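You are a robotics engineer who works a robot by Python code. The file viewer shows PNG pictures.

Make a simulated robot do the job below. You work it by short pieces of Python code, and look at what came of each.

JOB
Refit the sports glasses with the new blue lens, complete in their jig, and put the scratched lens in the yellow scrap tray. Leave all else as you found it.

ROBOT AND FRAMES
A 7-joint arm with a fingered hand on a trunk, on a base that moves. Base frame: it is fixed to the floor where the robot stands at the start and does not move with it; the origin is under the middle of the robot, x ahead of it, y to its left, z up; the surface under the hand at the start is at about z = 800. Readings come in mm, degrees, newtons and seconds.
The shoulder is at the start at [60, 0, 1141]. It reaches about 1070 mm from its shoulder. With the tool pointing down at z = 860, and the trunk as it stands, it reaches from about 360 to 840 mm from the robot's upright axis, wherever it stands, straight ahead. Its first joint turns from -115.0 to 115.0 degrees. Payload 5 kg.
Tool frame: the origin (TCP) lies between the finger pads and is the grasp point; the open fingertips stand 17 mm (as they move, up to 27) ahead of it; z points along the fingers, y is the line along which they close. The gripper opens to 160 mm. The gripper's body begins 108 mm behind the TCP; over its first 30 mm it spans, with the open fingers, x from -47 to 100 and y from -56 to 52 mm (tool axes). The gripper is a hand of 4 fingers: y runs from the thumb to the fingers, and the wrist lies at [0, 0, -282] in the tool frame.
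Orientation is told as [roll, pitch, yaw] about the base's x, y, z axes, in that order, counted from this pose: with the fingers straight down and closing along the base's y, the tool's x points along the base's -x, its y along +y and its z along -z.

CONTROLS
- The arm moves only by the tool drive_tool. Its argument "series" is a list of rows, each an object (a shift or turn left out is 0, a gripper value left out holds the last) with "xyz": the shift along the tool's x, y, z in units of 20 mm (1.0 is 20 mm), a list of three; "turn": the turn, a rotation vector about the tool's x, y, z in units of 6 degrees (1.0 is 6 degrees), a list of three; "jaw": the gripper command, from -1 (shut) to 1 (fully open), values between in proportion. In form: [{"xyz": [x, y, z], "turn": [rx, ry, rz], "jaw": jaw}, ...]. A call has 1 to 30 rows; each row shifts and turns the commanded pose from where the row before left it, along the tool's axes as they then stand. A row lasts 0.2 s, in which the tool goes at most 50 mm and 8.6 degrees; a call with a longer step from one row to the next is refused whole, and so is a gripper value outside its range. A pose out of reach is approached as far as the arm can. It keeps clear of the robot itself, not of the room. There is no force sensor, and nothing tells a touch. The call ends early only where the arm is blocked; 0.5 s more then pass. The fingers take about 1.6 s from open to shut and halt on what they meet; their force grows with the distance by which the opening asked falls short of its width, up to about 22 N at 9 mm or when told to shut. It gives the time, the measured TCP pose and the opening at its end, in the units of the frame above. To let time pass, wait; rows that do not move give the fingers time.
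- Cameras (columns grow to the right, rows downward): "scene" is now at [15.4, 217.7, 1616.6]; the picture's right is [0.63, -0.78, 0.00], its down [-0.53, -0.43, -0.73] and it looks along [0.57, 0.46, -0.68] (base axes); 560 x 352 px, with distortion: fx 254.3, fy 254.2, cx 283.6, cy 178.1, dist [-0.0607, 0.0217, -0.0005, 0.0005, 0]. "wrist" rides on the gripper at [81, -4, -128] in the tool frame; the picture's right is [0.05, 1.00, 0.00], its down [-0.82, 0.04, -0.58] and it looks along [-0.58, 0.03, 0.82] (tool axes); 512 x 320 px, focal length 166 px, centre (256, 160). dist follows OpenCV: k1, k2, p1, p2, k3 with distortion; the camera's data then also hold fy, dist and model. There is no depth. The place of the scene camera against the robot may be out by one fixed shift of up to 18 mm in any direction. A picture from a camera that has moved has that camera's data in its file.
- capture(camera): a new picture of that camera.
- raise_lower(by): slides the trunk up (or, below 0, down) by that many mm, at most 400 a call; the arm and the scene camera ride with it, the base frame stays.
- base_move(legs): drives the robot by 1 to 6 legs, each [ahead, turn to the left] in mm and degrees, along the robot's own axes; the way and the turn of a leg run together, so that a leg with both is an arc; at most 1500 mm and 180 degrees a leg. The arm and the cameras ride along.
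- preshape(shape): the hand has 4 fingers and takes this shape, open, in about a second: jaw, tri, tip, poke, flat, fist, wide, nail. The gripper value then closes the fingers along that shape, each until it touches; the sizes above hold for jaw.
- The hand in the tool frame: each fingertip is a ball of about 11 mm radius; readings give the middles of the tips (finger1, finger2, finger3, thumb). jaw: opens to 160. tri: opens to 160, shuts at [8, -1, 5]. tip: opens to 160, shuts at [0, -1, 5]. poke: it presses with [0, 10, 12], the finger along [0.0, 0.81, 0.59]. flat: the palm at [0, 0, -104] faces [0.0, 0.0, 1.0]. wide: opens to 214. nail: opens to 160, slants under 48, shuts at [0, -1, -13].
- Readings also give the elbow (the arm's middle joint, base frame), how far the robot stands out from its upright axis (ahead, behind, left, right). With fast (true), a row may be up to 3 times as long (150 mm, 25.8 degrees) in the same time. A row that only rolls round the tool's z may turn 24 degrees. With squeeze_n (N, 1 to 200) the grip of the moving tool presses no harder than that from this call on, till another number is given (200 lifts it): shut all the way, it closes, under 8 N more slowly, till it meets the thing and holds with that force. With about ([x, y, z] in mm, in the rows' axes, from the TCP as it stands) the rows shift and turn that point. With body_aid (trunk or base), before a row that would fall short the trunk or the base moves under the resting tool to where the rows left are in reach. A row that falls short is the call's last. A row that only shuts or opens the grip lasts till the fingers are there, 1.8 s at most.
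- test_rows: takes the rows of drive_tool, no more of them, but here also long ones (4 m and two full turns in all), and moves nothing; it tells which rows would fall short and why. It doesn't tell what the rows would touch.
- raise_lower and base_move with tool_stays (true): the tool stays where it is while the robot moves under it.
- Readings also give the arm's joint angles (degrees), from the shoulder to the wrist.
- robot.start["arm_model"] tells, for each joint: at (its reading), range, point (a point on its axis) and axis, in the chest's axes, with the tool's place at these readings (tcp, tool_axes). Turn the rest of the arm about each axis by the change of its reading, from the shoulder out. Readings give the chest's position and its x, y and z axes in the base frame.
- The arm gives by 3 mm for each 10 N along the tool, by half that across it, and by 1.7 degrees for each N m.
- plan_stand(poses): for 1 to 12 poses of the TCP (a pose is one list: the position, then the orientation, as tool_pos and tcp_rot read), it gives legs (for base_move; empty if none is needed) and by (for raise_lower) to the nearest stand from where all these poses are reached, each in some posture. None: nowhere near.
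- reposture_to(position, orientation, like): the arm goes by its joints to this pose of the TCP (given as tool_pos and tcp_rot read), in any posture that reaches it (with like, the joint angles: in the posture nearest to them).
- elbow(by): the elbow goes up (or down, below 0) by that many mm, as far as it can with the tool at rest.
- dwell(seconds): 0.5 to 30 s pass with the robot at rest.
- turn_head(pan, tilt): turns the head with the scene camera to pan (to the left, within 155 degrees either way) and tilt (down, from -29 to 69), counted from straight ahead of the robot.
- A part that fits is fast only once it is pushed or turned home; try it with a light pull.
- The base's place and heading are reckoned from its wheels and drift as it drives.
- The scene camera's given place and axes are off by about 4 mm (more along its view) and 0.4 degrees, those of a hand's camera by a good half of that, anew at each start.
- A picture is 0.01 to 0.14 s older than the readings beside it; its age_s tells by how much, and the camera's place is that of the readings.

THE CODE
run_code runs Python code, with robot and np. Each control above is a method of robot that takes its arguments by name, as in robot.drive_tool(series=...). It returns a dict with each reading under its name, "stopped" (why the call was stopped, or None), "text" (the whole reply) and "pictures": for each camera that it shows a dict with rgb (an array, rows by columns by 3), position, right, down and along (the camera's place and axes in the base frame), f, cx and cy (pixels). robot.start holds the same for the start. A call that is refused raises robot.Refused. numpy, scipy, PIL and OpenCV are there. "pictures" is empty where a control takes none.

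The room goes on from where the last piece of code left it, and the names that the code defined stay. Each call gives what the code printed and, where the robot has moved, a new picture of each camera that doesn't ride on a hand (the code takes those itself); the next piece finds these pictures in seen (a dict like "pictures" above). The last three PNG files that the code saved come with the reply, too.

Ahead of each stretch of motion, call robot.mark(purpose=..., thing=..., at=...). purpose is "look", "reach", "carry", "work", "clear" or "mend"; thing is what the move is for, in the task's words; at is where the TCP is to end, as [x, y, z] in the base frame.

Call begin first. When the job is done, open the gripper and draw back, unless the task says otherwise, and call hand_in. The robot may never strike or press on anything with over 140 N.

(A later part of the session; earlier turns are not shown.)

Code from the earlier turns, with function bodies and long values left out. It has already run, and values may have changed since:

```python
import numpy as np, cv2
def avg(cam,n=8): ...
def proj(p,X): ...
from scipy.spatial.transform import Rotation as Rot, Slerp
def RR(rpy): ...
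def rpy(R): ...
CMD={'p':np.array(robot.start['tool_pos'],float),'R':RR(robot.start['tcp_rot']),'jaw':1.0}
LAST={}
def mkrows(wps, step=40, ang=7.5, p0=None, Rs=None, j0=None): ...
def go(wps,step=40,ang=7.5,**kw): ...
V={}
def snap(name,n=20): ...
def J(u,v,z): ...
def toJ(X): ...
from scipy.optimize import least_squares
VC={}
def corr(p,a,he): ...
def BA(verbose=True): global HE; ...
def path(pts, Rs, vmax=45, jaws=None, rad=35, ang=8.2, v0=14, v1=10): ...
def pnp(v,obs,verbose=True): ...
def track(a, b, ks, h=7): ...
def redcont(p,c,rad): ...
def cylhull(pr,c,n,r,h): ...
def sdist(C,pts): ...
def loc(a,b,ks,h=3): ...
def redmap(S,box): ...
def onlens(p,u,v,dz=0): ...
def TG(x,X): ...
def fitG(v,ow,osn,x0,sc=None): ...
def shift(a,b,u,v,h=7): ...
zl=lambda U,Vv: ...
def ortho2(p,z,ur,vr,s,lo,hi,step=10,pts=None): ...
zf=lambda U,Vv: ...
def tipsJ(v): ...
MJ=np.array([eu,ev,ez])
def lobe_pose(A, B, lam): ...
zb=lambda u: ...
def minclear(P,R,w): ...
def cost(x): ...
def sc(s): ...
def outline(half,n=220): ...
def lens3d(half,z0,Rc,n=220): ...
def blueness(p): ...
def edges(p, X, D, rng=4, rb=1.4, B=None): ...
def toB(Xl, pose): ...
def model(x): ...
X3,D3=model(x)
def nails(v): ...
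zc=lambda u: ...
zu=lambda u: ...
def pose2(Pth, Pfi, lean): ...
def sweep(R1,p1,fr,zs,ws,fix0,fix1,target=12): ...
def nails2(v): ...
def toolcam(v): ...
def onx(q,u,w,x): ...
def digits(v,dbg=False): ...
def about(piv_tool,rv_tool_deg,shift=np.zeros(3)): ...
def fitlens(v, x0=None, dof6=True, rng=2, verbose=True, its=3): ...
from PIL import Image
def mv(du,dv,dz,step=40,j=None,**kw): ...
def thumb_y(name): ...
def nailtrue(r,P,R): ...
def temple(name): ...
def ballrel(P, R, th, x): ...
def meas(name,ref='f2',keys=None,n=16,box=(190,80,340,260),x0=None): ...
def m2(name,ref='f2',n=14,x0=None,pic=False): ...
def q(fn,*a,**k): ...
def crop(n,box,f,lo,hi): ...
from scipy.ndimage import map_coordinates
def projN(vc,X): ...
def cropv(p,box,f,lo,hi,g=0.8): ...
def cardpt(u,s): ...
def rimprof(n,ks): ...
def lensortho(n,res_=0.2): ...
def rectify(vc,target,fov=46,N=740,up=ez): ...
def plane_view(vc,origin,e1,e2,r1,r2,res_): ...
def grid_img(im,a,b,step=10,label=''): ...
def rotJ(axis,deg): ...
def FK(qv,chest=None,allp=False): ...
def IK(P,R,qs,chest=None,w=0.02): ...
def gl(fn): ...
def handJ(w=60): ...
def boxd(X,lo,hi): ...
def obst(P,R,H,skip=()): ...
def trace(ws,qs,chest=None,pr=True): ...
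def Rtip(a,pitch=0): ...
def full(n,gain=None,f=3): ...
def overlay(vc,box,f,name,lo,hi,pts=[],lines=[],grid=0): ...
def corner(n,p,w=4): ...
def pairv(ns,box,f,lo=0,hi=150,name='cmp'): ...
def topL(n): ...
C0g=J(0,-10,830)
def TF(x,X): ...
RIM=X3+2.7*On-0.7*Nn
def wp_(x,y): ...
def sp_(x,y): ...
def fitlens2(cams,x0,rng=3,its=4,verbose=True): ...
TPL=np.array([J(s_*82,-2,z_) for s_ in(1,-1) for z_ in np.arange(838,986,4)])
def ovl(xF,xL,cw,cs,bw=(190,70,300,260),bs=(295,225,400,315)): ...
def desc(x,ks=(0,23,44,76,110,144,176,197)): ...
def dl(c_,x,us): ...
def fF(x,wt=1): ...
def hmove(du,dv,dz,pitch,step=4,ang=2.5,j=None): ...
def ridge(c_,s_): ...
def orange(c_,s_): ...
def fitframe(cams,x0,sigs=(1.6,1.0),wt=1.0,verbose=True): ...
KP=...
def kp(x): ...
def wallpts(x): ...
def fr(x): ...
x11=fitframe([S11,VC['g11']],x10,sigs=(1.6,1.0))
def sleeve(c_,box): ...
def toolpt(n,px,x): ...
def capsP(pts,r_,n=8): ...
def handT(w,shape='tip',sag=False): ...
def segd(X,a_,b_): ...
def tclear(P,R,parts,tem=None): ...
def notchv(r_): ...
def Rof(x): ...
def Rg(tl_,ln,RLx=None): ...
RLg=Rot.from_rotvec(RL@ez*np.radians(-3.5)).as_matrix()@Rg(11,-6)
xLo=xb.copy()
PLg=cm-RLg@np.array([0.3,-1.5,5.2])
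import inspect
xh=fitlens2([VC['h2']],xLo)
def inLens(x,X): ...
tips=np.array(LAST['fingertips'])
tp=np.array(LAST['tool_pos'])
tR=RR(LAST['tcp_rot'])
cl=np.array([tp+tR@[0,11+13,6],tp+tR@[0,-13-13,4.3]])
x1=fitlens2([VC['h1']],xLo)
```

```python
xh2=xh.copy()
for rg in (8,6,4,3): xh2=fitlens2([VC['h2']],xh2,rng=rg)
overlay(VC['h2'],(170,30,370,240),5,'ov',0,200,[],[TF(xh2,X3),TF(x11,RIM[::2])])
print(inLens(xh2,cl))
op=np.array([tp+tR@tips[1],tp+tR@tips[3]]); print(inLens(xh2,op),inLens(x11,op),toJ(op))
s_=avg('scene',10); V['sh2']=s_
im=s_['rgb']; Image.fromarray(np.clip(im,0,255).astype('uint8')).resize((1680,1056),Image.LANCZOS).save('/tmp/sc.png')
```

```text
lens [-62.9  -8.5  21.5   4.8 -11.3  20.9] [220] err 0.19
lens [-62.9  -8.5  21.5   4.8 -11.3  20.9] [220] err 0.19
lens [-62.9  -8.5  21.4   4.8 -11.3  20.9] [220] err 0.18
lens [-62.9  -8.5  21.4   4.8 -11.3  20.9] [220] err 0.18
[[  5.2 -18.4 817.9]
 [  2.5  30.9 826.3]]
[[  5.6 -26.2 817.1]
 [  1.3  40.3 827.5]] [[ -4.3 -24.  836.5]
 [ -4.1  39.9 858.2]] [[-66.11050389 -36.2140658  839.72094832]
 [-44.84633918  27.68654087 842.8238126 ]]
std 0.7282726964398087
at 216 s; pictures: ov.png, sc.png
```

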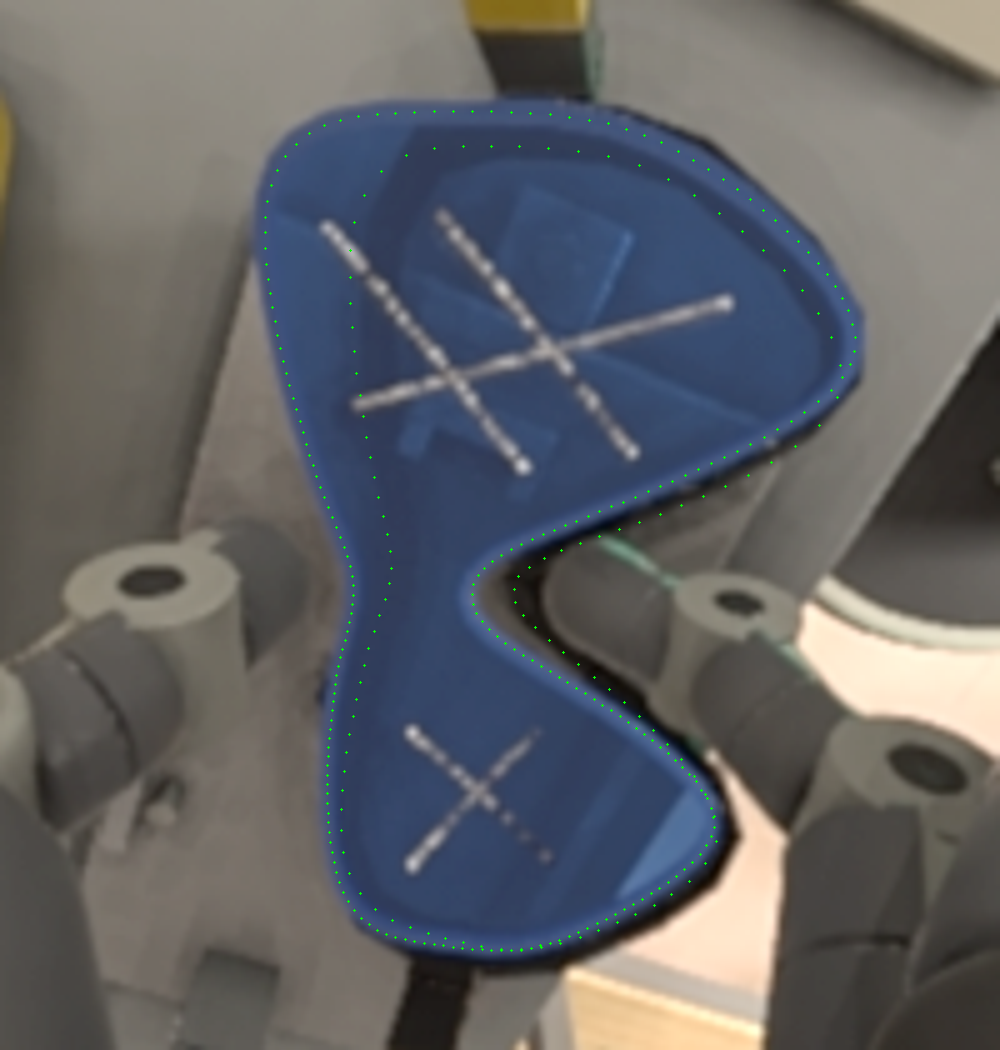

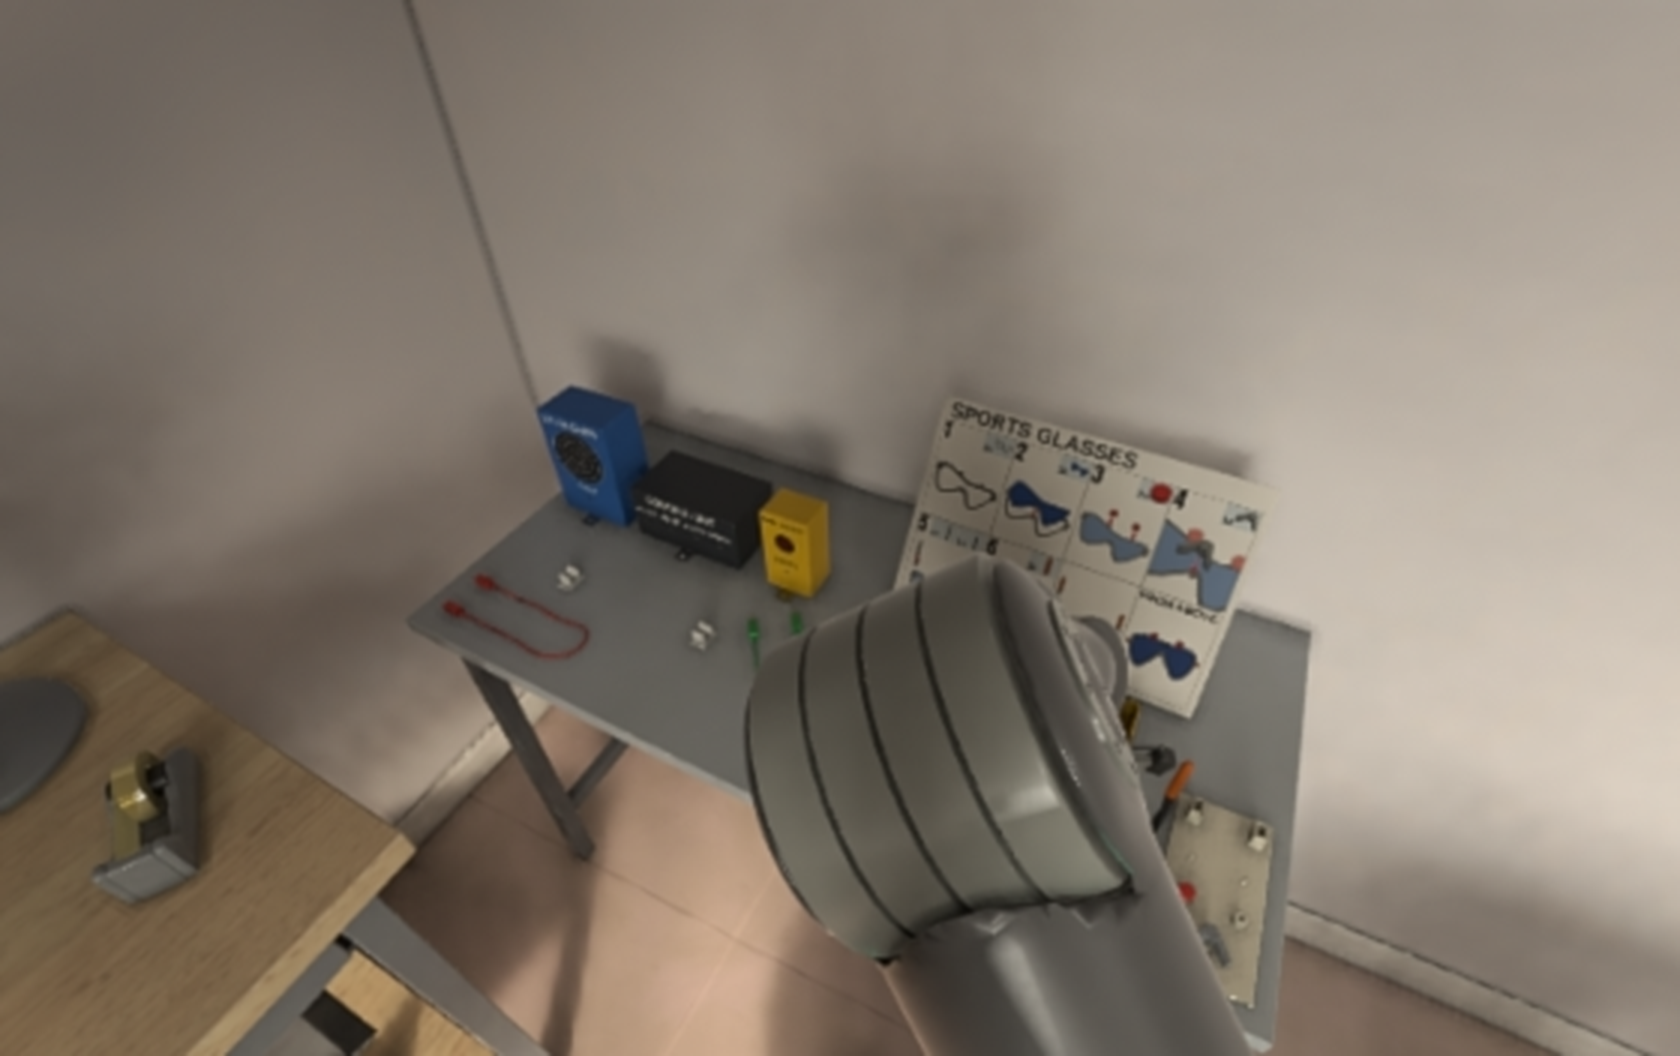

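```python
def gaps(P,R,x,w):
    parts=handT(w,'tip'); L=TF(x,X3); o={}
    for k in ('thumb','f2'):
        H=parts[k]; Xh=P+H[:,:3]@R.T
        d=np.linalg.norm(Xh[:,None]-L[None],axis=2)-H[:,3:4]-1.4
        for side,m in (('L',toJ(X3)[:,0]>0.5),('R',toJ(X3)[:,0]<=0.5)):
            dd=d[:,m]; i,j_=np.unravel_index(dd.argmin(),dd.shape); o[k+side]=(round(float(dd.min()),1),toJ(X3[m][j_]).round().astype(int).tolist())
    return o
print(gaps(tp,tR,xh2,43)); print(gaps(tp,tR,xLo,43))
print(tclear(tp,tR,handT(44)))
for tl in (0,3,5,7,9):
  for ln in (-4,0,4):
    Rn=tR@Rot.from_rotvec([np.radians(tl),0,0]).as_matrix()@Rot.from_rotvec([0,np.radians(ln),0]).as_matrix()
    mid=TF(xh2,J(0.5,7.2,824.6))[0]; Pn=mid-Rn@[0,-1,5.15]
    print(tl,ln,inLens(xh2,np.array([Pn+Rn@[0,24,6],Pn+Rn@[0,-26,4.3]])).tolist(),tclear(Pn,Rn,handT(44)),toJ(Pn).round(1))
print(zc(9),zc(12),zu(9))
```

```text
{'thumbL': (6.9, [7, 19, 825]), 'thumbR': (7.3, [-2, 19, 824]), 'f2L': (3.5, [17, -20, 825]), 'f2R': (11.2, [-13, -15, 825])}
{'thumbL': (7.8, [1, 19, 824]), 'thumbR': (7.1, [-8, 20, 825]), 'f2L': (6.2, [16, -19, 825]), 'f2R': (7.8, [-14, -17, 825])}
{'cam': 14.5, 'rod': 29.9, 'body': 14.3, 'thumb': 48.1, 'f2': 63.1, 'f1': 74.5, 'f3': 55.6}
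0 -4 [[1.9, -17.4, 820.4], [-0.9, 31.8, 828.8]] {'cam': 12.0, 'rod': 24.8, 'body': 26.0, 'thumb': 59.2, 'f2': 60.2, 'f1': 66.4, 'f3': 62.2} [-57.5  -4.1 849.2]
0 0 [[1.9, -17.4, 820.4], [-0.9, 31.8, 828.8]] {'cam': 14.0, 'rod': 29.4, 'body': 17.2, 'thumb': 51.0, 'f2': 60.1, 'f1': 72.2, 'f3': 56.7} [-57.2  -4.3 849.1]
0 4 [[1.8, -17.4, 820.4], [-0.8, 31.8, 828.8]] {'cam': 16.5, 'rod': 36.0, 'body': 7.2, 'thumb': 43.0, 'f2': 60.0, 'f1': 78.3, 'f3': 51.8} [-56.9  -4.4 849.1]
3 -4 [[1.9, -17.2, 819.1], [-0.9, 31.6, 830.1]] {'cam': 18.1, 'rod': 31.2, 'body': 27.4, 'thumb': 58.2, 'f2': 59.8, 'f1': 70.4, 'f3': 66.7} [-57.6  -4.4 849.1]
3 0 [[1.9, -17.2, 819.1], [-0.9, 31.6, 830.1]] {'cam': 20.3, 'rod': 35.4, 'body': 19.0, 'thumb': 49.9, 'f2': 59.7, 'f1': 76.0, 'f3': 61.4} [-57.3  -4.5 849.1]
3 4 [[1.8, -17.2, 819.1], [-0.8, 31.6, 830.1]] {'cam': 22.9, 'rod': 41.4, 'body': 9.7, 'thumb': 41.8, 'f2': 59.6, 'f1': 81.9, 'f3': 56.5} [-57.   -4.6 849. ]
5 -4 [[1.9, -17.0, 818.3], [-0.9, 31.4, 830.9]] {'cam': 22.1, 'rod': 35.5, 'body': 28.6, 'thumb': 57.9, 'f2': 59.5, 'f1': 72.9, 'f3': 69.7} [-57.7  -4.6 849. ]
5 0 [[1.9, -17.0, 818.3], [-0.9, 31.4, 830.9]] {'cam': 24.5, 'rod': 39.5, 'body': 20.5, 'thumb': 49.6, 'f2': 59.4, 'f1': 78.5, 'f3': 64.4} [-57.4  -4.7 849. ]
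5 4 [[1.8, -17.0, 818.3], [-0.8, 31.4, 830.9]] {'cam': 27.2, 'rod': 45.3, 'body': 11.8, 'thumb': 41.3, 'f2': 59.3, 'f1': 84.3, 'f3': 59.6} [-57.   -4.8 848.9]
7 -4 [[2.0, -16.7, 817.4], [-1.0, 31.1, 831.8]] {'cam': 26.0, 'rod': 39.8, 'body': 29.7, 'thumb': 57.8, 'f2': 59.3, 'f1': 75.4, 'f3': 72.6} [-57.8  -4.7 849. ]
7 0 [[1.9, -16.7, 817.4], [-0.9, 31.1, 831.8]] {'cam': 28.7, 'rod': 43.7, 'body': 22.1, 'thumb': 49.5, 'f2': 59.2, 'f1': 80.9, 'f3': 67.4} [-57.4  -4.8 848.9]
7 4 [[1.8, -16.7, 817.4], [-0.8, 31.1, 831.8]] {'cam': 31.5, 'rod': 49.2, 'body': 13.8, 'thumb': 41.2, 'f2': 59.1, 'f1': 86.6, 'f3': 62.6} [-57.1  -4.9 848.9]
9 -4 [[2.0, -16.5, 816.6], [-1.0, 30.9, 832.6]] {'cam': 29.9, 'rod': 44.1, 'body': 31.0, 'thumb': 58.0, 'f2': 59.0, 'f1': 77.9, 'f3': 75.5} [-57.8  -4.9 848.9]
9 0 [[1.9, -16.5, 816.6], [-0.9, 30.9, 832.6]] {'cam': 32.7, 'rod': 47.9, 'body': 23.4, 'thumb': 49.7, 'f2': 58.9, 'f1': 83.3, 'f3': 70.3} [-57.5  -5.  848.9]
9 4 [[1.8, -16.5, 816.6], [-0.8, 30.9, 832.6]] {'cam': 35.8, 'rod': 53.2, 'body': 15.8, 'thumb': 41.5, 'f2': 58.8, 'f1': 88.7, 'f3': 65.5} [-57.2  -5.1 848.8]
824.696699975319 824.918515440708 823.196699975319
at 216 s; pictures: none, as the robot has not moved
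```

```python
Rn=rotJ(2,0)@CMD['R'] if False else CMD['R']@Rot.from_rotvec([np.radians(-2.5),0,0]).as_matrix()@Rot.from_rotvec([0,0,np.radians(1.5)]).as_matrix()
mid=TF(xh2,J(0.5,7.0,824.4))[0]; Pn=mid-Rn@[0,-1,5.15]
print(inLens(xh2,np.array([Pn+Rn@[0,24,6],Pn+Rn@[0,-26,4.3]])).tolist(),tclear(Pn,Rn,handT(44)),toJ(Pn).round(1))
robot.mark(purpose='reach',thing='scratched lens',at=Pn.round().tolist())
go([(Pn,Rn,34/80-1)],step=3,ang=1.6)
snap('h3'); VC['h3']=corr(V['h3'],np.zeros(6),HE)
xh3=fitlens2([VC['h3']],xh2,rng=5)
tp=np.array(LAST['tool_pos']);tR=RR(LAST['tcp_rot'])
print(inLens(xh3,np.array([tp+tR@[0,24,6],tp+tR@[0,-26,4.3]])).tolist(),gaps(tp,tR,xh3,LAST['width']))
overlay(VC['h3'],(170,30,370,240),5,'ov',0,200,[],[TF(xh3,X3)])
```

```text
[[2.5, -17.7, 821.3], [-1.5, 31.7, 827.5]] {'cam': 10.9, 'rod': 25.8, 'body': 17.4, 'thumb': 54.1, 'f2': 61.3, 'f1': 69.9, 'f3': 52.3} [-57.2  -4.2 849. ]
t 217.3 pos [435.3, 287.4, 850.2] rot [0.5, 8.9, 118.9] w 30.4 stop None | cmd [434.8 286.2 849. ] [  0.8   8.8 119. ]
  tips [[30.3, 117.9, -8.6], [-0.3, 22.9, 4.7], [-29.8, 122.1, -12.6], [0.3, -26.5, 3.0]] q [-81.4, 44.4, -47.5, 115.5, 24.5, 46.5, 151.4] chest [-0.7, -0.2, 1141.4]
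std 2.7463874907028427
h3 cam [470.  237.6 986.6] in tool [  80.7   -5.2 -125.5]
lens [-63.1  -5.1  27.3  -9.9 -14.3  28. ] [42] err 0.37
[[7.6, -21.6, 820.1], [-1.2, 27.3, 813.5]] {'thumbL': (1.8, [1, 19, 824]), 'thumbR': (1.4, [-4, 19, 824]), 'f2L': (-1.6, [17, -20, 825]), 'f2R': (10.5, [-2, -3, 824])}
at 218 s; pictures: scene, ov.png
```

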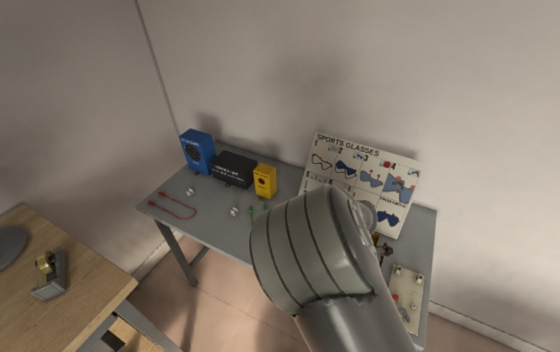

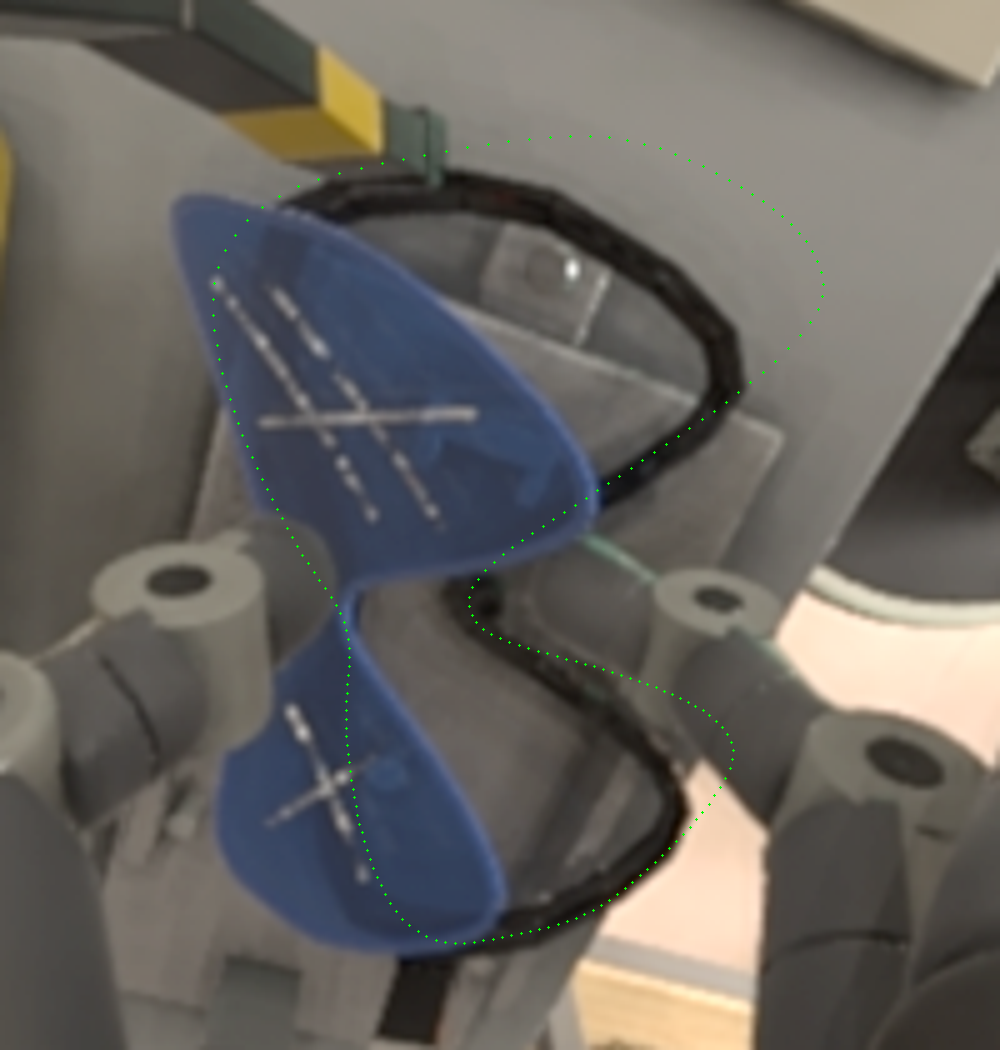

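```python
snap('h4'); VC['h4']=corr(V['h4'],np.zeros(6),HE); full('h4')
overlay(VC['h4'],(170,30,370,240),5,'ov',0,200,[],[TF(x11,RIM[::2])],grid=10)
```

```text
std 3.295333111725566
h4 cam [470.  237.6 986.6] in tool [  80.7   -5.2 -125.5]
at 218 s; pictures: full.png, ov.png
```

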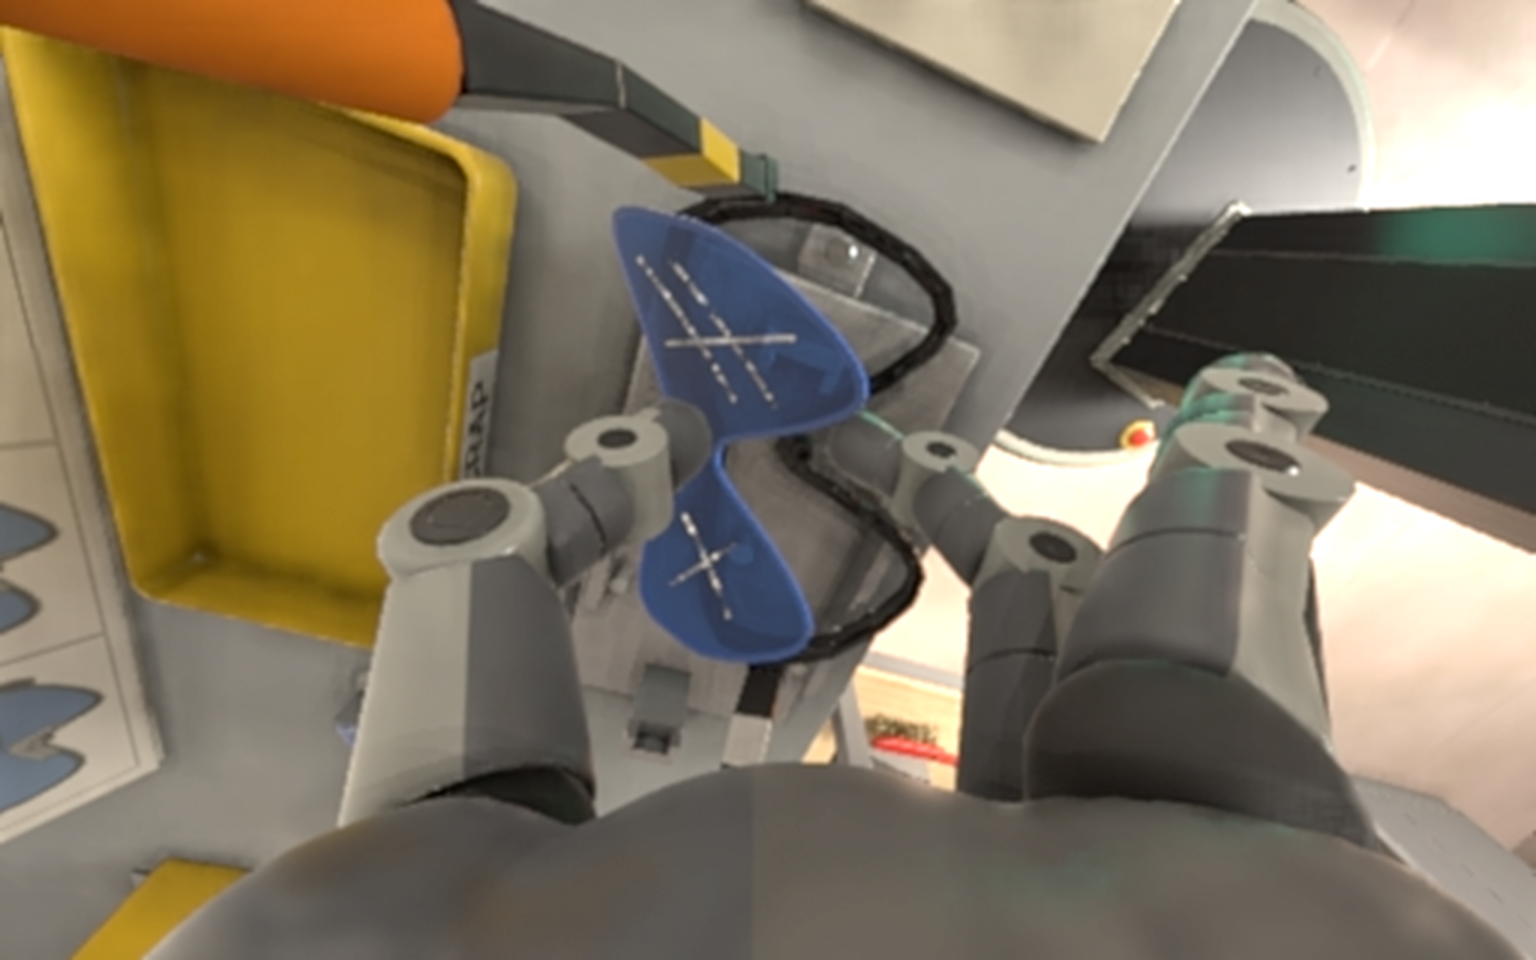

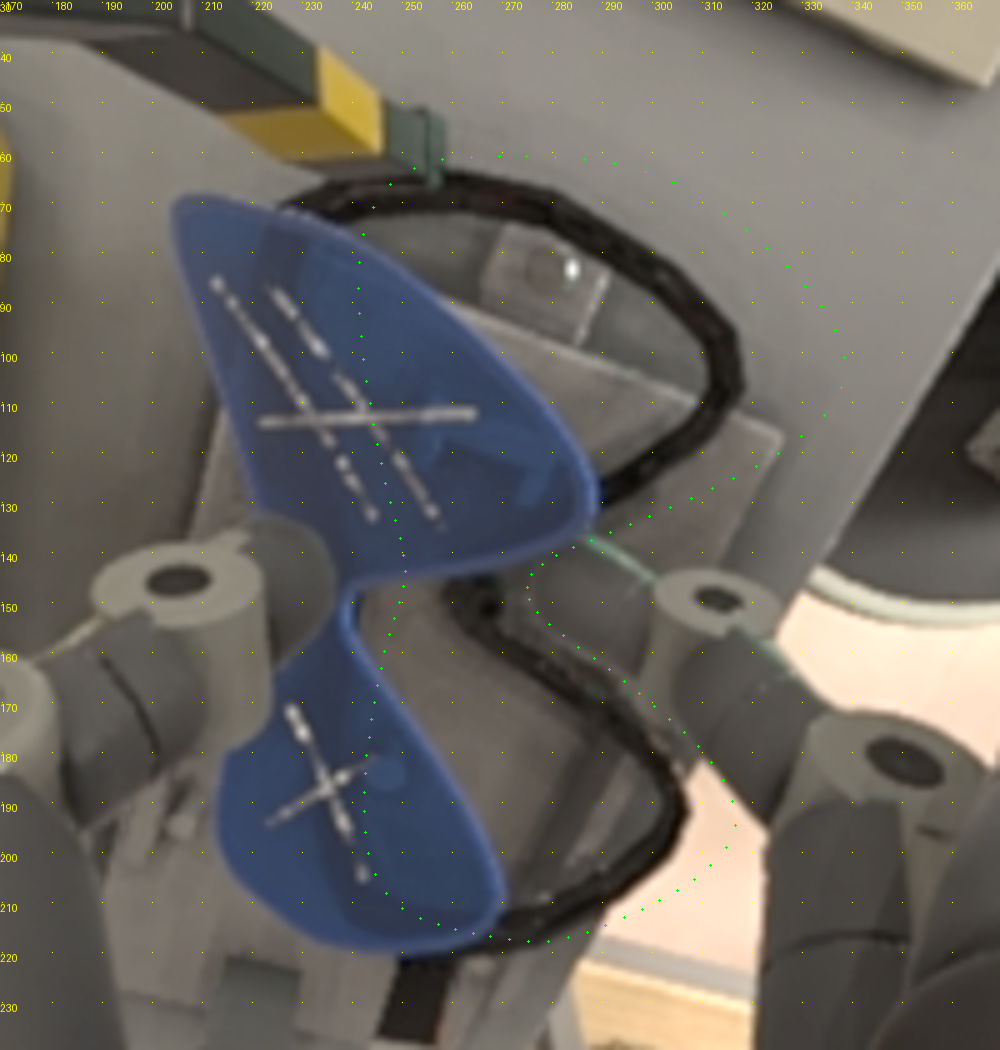

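```python
V['sh4']=avg('scene',12)
def cr(n,box,f,lo=0,hi=200):
    x0,y0,x1,y1=box; im=np.clip((V[n]['rgb'][y0:y1,x0:x1].astype(float)-lo)/(hi-lo),0,1)**0.8*255
    return Image.fromarray(im.astype('uint8')).resize(((x1-x0)*f,(y1-y0)*f),Image.BICUBIC)
b=(345,195,435,320); A_=cr('sh2',b,8,0,170); B_=cr('sh4',b,8,0,170); I=Image.new('RGB',(A_.width*2,A_.height)); I.paste(A_,(0,0)); I.paste(B_,(A_.width,0)); I.save('/tmp/pair.png')
best=[]
for tx in (25,32,40):
    for dv in (0,8):
        x0=x11.copy(); x0[3]=tx; x0[1]+=dv; x0[2]+=3
        best.append(fitframe([VC['h4']],x0,sigs=(3,1.6,1.0)))
print(KP)
```

```text
std 0.7386704259777319
frame [-47.8  -7.3 -13.   18.    3.6  21.9] score 18.9
frame [-47.8  -4.5  -4.5   8.   -1.5  23.4] score 20.2
frame [-47.8  -7.1 -13.   20.6   3.4  21.3] score 18.6
frame [-59.2  -5.   -7.2  35.1   2.3  18.8] score 10.2
frame [-47.7 -33.5  -4.2  42.2  12.1  10.5] score 6.3
frame [-47.8  -7.3 -12.9  18.1   3.5  21.9] score 18.9
{'hingeL': array([408.09494615, 422.89227988, 838.3       ]), 'hingeR': array([442.19246345, 262.47607336, 838.3       ]), 'bossL': array([451.27689857, 379.42034658, 822.        ]), 'bossR': array([463.75160002, 320.73149053, 822.        ]), 'nose': array([415.19589944, 341.38757779, 820.        ]), 'dip': array([447.92840281, 348.03838398, 822.        ]), 'topL': array([408.09494615, 422.89227988, 985.        ]), 'pinch': array([442.40037514, 261.49792576, 927.        ]), 'lobeL': array([362.75979658, 376.45173495, 829.5       ]), 'lobeR': array([381.88767214, 286.46215568, 829.5       ])}
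at 218 s; pictures: pair.png
```

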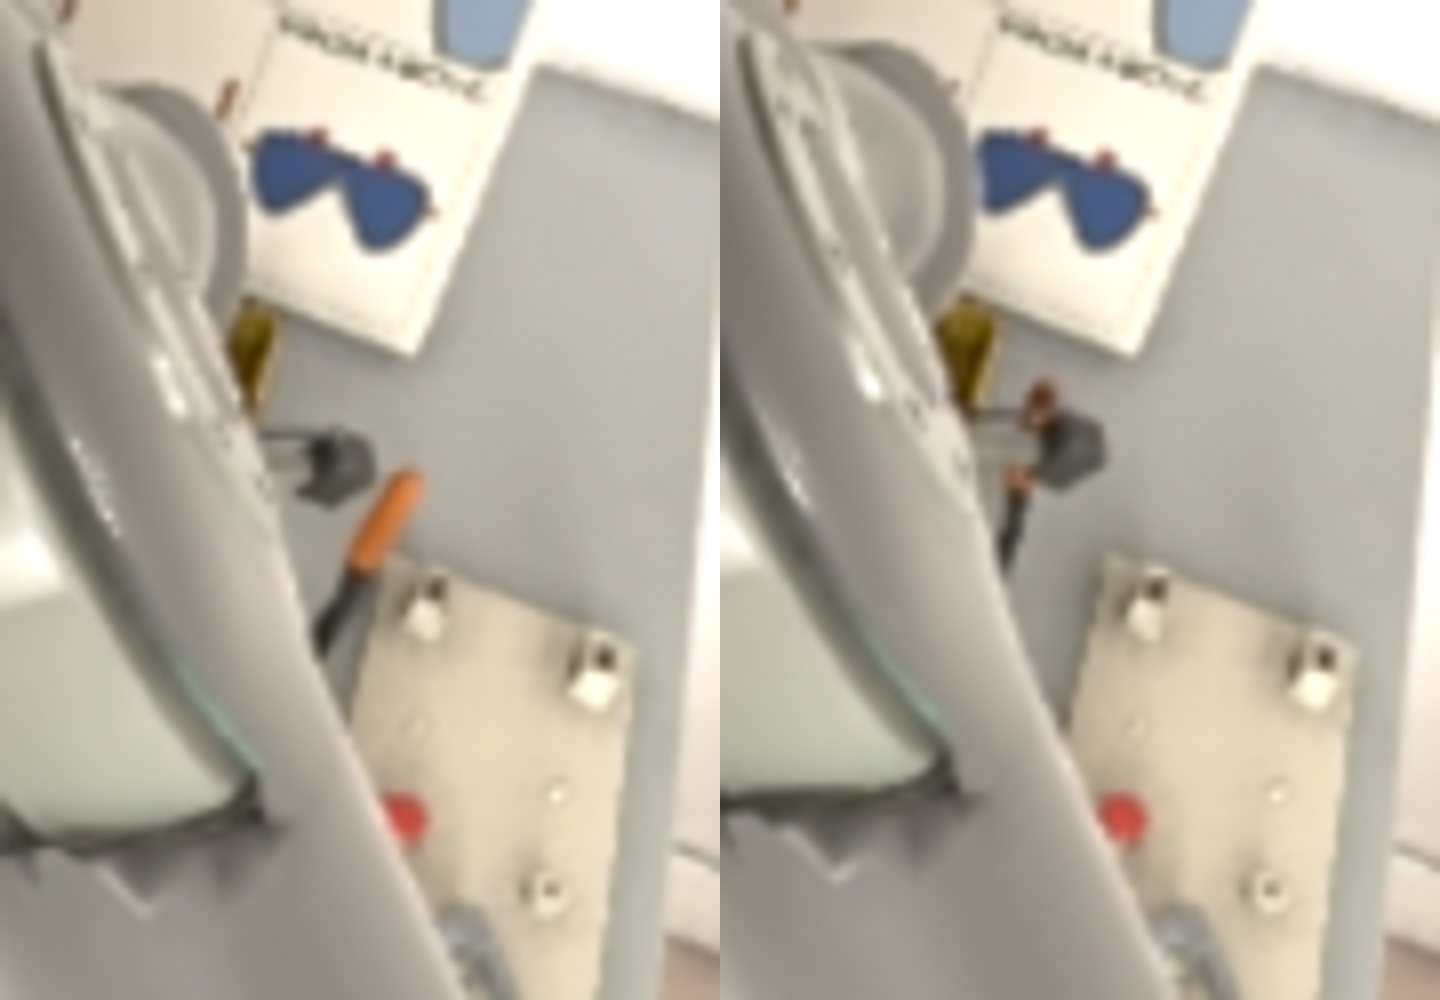

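```python
def ov3(n,xs,box=(130,0,370,260),f=4,hi=200):
    Is=[overlay(VC[n],box,f,'tmp',0,hi,[],[TF(x_,RIM[::2]),TF(x_,TPL)]) for x_ in xs]
    I=Image.new('RGB',(Is[0].width*len(Is),Is[0].height))
    for i,a in enumerate(Is): I.paste(a,(i*a.width,0))
    I.save('/tmp/ov.png')
ov3('h4',[best[0],best[1]])
c2=sc(V['sh2']); c4=sc(V['sh4'])
for x_ in (x11,best[0],best[1]): print(x_.round(1),proj(c2,TF(x_,J(-82,-2,985))),proj(c2,TF(x_,J(-82,-2,942))))
print(proj(c2,V['h2']['position']),proj(c4,V['h4']['position']))
print(len(TPL),toJ(TPL[::6]).round())
```

```text
[-58.4 -16.5  -0.5  15.9  -3.1  18. ] [[387.42964653 249.11155243]] [[384.08411348 260.17533608]]
[-47.8  -7.3 -13.   18.    3.6  21.9] [[386.95206996 248.29417864]] [[382.29112575 258.93755345]]
[-47.8  -4.5  -4.5   8.   -1.5  23.4] [[384.67202936 248.25475935]] [[381.09396484 257.76629691]]
[[383.50735727 256.26481657]] [[383.93896329 253.83194706]]
74 [[ 82.  -2. 838.]
 [ 82.  -2. 862.]
 [ 82.  -2. 886.]
 [ 82.  -2. 910.]
 [ 82.  -2. 934.]
 [ 82.  -2. 958.]
 [ 82.  -2. 982.]
 [-82.  -2. 858.]
 [-82.  -2. 882.]
 [-82.  -2. 906.]
 [-82.  -2. 930.]
 [-82.  -2. 954.]
 [-82.  -2. 978.]]
at 218 s; pictures: tmp.png, ov.png
```

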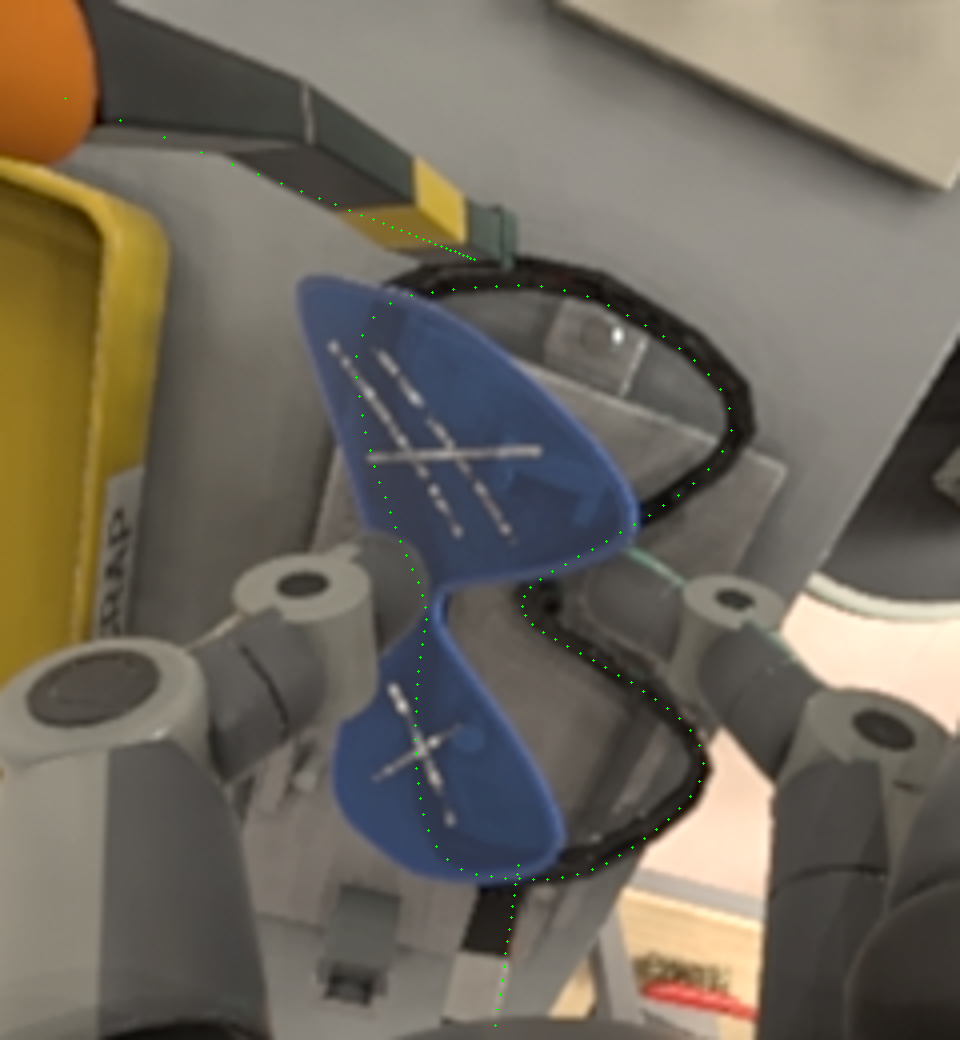

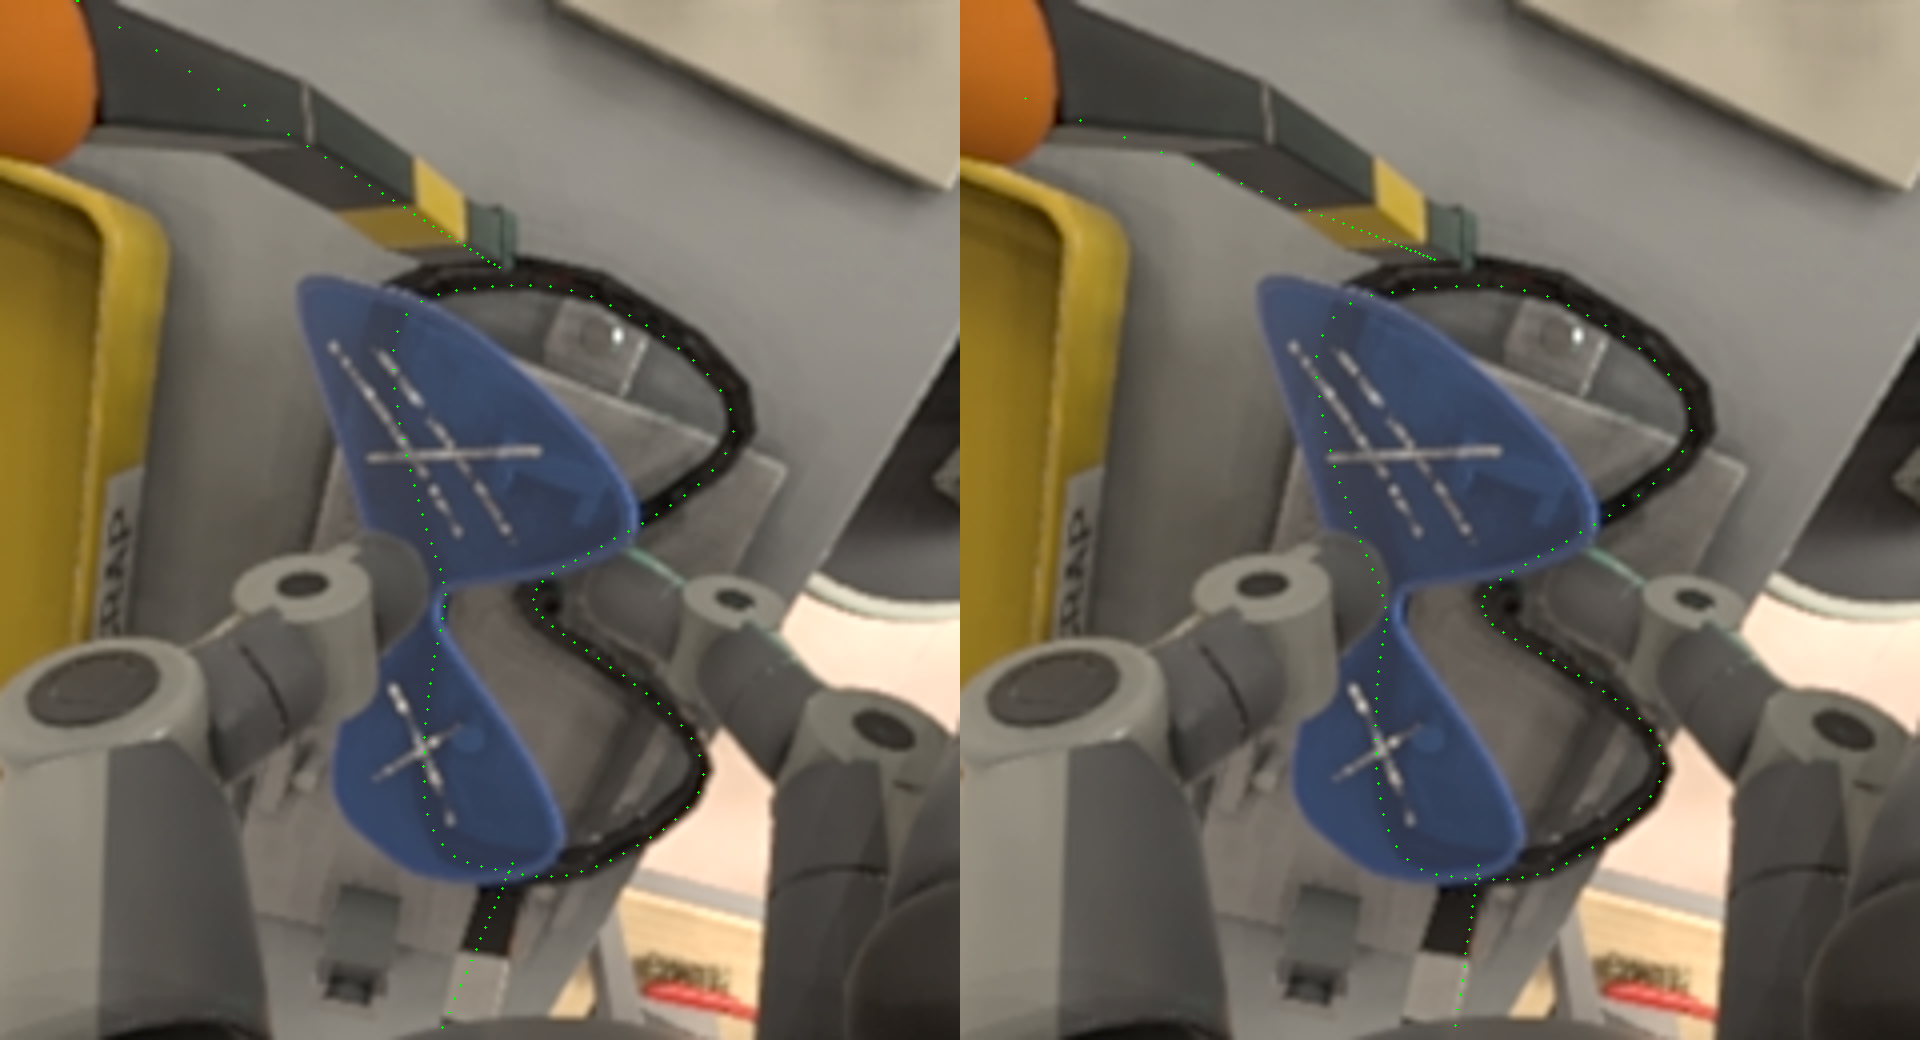

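```python
xf=[]
for x0 in (best[0],best[1],x11+np.array([5,8,-3,0,3,3])):
    xf.append(fitframe([VC['h4']],x0,sigs=(3,2.4),wt=0.0))
x2f=fitframe([VC['h2']],x11,sigs=(3,2.4),wt=0.0)
x1f=fitframe([VC['h1']],x11,sigs=(2.4,1.8),wt=0.0)
# lens from picked points
JXl=toJ(X3)
def near(u,v): return X3[np.argmin((JXl[:,0]-u)**2+(JXl[:,1]-v)**2)]
from scipy.ndimage import distance_transform_edt, binary_fill_holes, label
Bm=blueness(VC['h4'])>22; Bm[:,:195]=0; Bm[:,295:]=0; Bm[:60]=0; Bm[225:]=0; Bm=binary_fill_holes(Bm)
SD=distance_transform_edt(~Bm)-distance_transform_edt(Bm)
def cl_(y):
    U=proj(VC['h4'],TF(y,X3)); d=map_coordinates(SD,[U[:,1],U[:,0]],order=1,mode='nearest')+1.6
    occ=(U[:,0]<238)&(U[:,1]>130)&(U[:,1]<180); return np.where(occ,0,d)
res=[]
for tx in (30,45,60):
  for ty in (-20,-5):
    s=least_squares(cl_,[-52,5,15,tx,ty,20],loss='soft_l1'); res.append((s.cost,s.x)); print(round(s.cost,1),s.x.round(1))
xl4=min(res,key=lambda a:a[0])[1]; xl4=fitlens2([VC['h4']],xl4); desc(xl4)
for x_ in xf: kp(x_)
overlay(VC['h4'],(170,30,370,240),5,'ov',0,200,TF(xl4,X3[::5]),[TF(xf[0],RIM),TF(xf[0],TPL)])
```

```text
frame [-48.8  -6.2 -11.   15.9   3.   21.1] score 30.6
frame [-48.8  -6.4 -11.1  15.2   3.2  21. ] score 30.6
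frame [-49.2  -5.2  -7.   14.4  -1.1  22.1] score 30.1
frame [-59.  -20.   -4.9   5.9   8.7  16.5] score 32.0
frame [-58.2 -20.   -3.8  -1.2   1.2  17.6] score 30.0
759.2 [-43.4  13.4  -1.3  57.1 -13.9  11.7]
518.7 [-10.4   9.8 -33.5  83.8 -15.9 -25.9]
846.2 [-43.1  12.2  -2.   59.5 -12.8  13.8]
131.5 [  98.4   11.2 -100.6   44.   -45.4  -16.5]
765.9 [-40.5   7.9 -11.8  75.6  -4.   19.4]
555.4 [-30.6   9.6 -45.9  97.4  21.2  18.3]
lens [  95.7   14.6 -108.3   26.   -57.9  -27.2] [73] err 0.34
[  1.  19. 824.] -> [ 75.7  24.8 714.7]
[ 47.  25. 833.] -> [ 98.7  42.5 676.6]
[ 75.   1. 847.] -> [134.8  35.1 662. ]
[ 46. -54. 832.] -> [142.9 -21.8 688.4]
[  1.  -3. 824.] -> [ 88.2   7.  717.8]
[-45. -54. 832.] -> [101.9 -36.8 768.5]
[-74.   1. 847.] -> [ 67.8  10.6 792.8]
[-46.  25. 833.] -> [ 56.7  27.1 758.6]
{'hingeL': [31, -35, 833], 'hingeR': [-122, 22, 817], 'bossL': [-5, 8, 804], 'bossR': [-61, 29, 798], 'nose': [-49, -21, 810], 'dip': [-37, 10, 803], 'topL': [30, 5, 974], 'pinch': [-123, 47, 902], 'lobeL': [-23, -74, 835], 'lobeR': [-108, -42, 826]}
{'hingeL': [30, -35, 833], 'hingeR': [-122, 21, 817], 'bossL': [-5, 8, 804], 'bossR': [-61, 29, 798], 'nose': [-49, -21, 810], 'dip': [-37, 10, 804], 'topL': [29, 4, 975], 'pinch': [-124, 45, 902], 'lobeL': [-23, -74, 834], 'lobeR': [-108, -42, 825]}
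{'hingeL': [30, -37, 831], 'hingeR': [-122, 25, 827], 'bossL': [-6, 8, 806], 'bossR': [-62, 31, 804], 'nose': [-50, -20, 814], 'dip': [-38, 11, 808], 'topL': [40, -2, 974], 'pinch': [-117, 46, 913], 'lobeL': [-24, -74, 835], 'lobeR': [-109, -39, 832]}
at 218 s; pictures: ov.png
```

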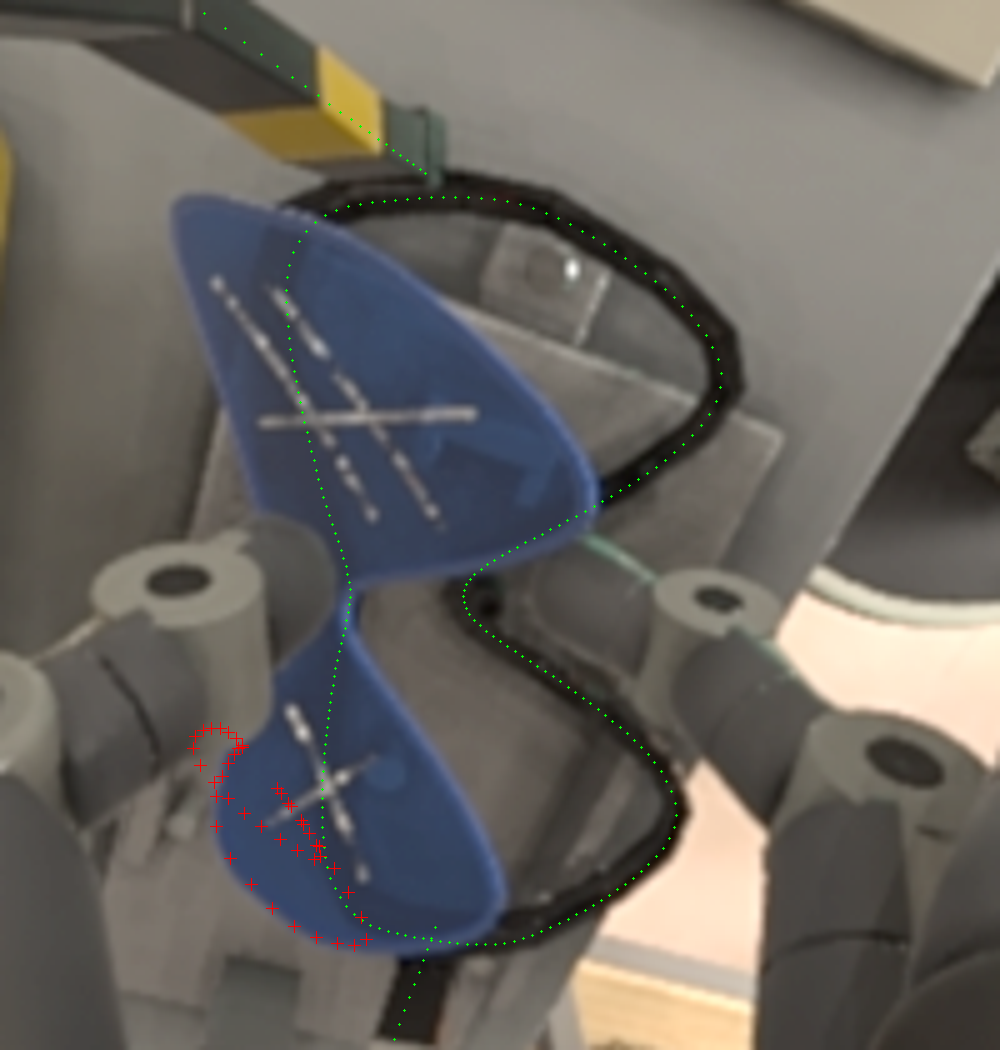

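```python
P2=np.array([(326,226),(524,467),(440,212),(632,453),(357,406),(726,302),(412,733),(548,857),(412,866),(538,732)])/5+[169.5,29.5]
P4=np.array([(217,284),(373,516),(275,290),(440,526),(262,422),(474,413),(291,710),(363,878),(268,824),(372,758)])/5+[169.5,29.5]
SCR=[]
for p_ in P2:
    s=least_squares(lambda y:proj(VC['h2'],TF(xh2,J(y[0],y[1],zu(y[0])+2.5))).ravel()-p_,[0,0]); SCR.append(J(s.x[0],s.x[1],zu(s.x[0])+2.5))
SCR=np.array(SCR); print(toJ(SCR).round(1))
s=least_squares(lambda y:(proj(VC['h4'],TF(y,SCR))-P4).ravel(),[-52,5,15,40,-10,20],loss='soft_l1'); print(s.x.round(1),s.fun.round(1))
xl4=fitlens2([VC['h4']],s.x); desc(xl4)
overlay(VC['h4'],(170,30,370,240),5,'ov',0,200,TF(xl4,SCR),[TF(xl4,X3)])
tp=np.array(LAST['tool_pos']);tR=RR(LAST['tcp_rot']); tips=np.array(LAST['fingertips'])
op=np.array([tp+tR@tips[1],tp+tR@tips[3]]); print(toJ(op),inLens(xl4,op))
```

```text
[[-61.7  15.  840.6]
 [-26.1 -11.  828.1]
 [-63.7   0.7 841.6]
 [-29.7 -27.2 828.8]
 [-35.4  14.8 830.3]
 [-53.5 -35.1 836.7]
 [ 31.3   7.5 829. ]
 [ 54.9 -21.6 836.8]
 [ 59.7   6.4 839. ]
 [ 28.6 -17.3 828.4]]
[-40.8  18.1   6.   36.  -12.2  10.6] [-0.2 -0.3 -0.1 -0.4 -0.3 -0.2  0.5  0.4  0.6  0.9 -0.2  0.1  0.3  1.  -0.8 -1.7 -0.7  0.6  1.  -0.6]
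lens [-41.8  18.    7.3  36.3 -13.2  10.8] [180] err 0.26
[  1.  19. 824.] -> [-39.9  27.4 815.5]
[ 47.  25. 833.] -> [  7.7  25.9 810.9]
[ 75.   1. 847.] -> [ 35.6   7.6 832.3]
[ 46. -54. 832.] -> [ -1.6 -36.4 858.4]
[  1.  -3. 824.] -> [-42.2  10.1 828.8]
[-45. -54. 832.] -> [-88.9 -14.2 872.5]
[-74.   1. 847.] -> [-107.    43.9  855.4]
[-46.  25. 833.] -> [-81.7  48.6 825.3]
[[-63.23898706 -25.39308652 845.70778391]
 [-49.25388319  22.00115463 847.0541775 ]] [[-13.7 -43.7 812. ]
 [-12.   -5.6 843.5]]
at 218 s; pictures: ov.png
```

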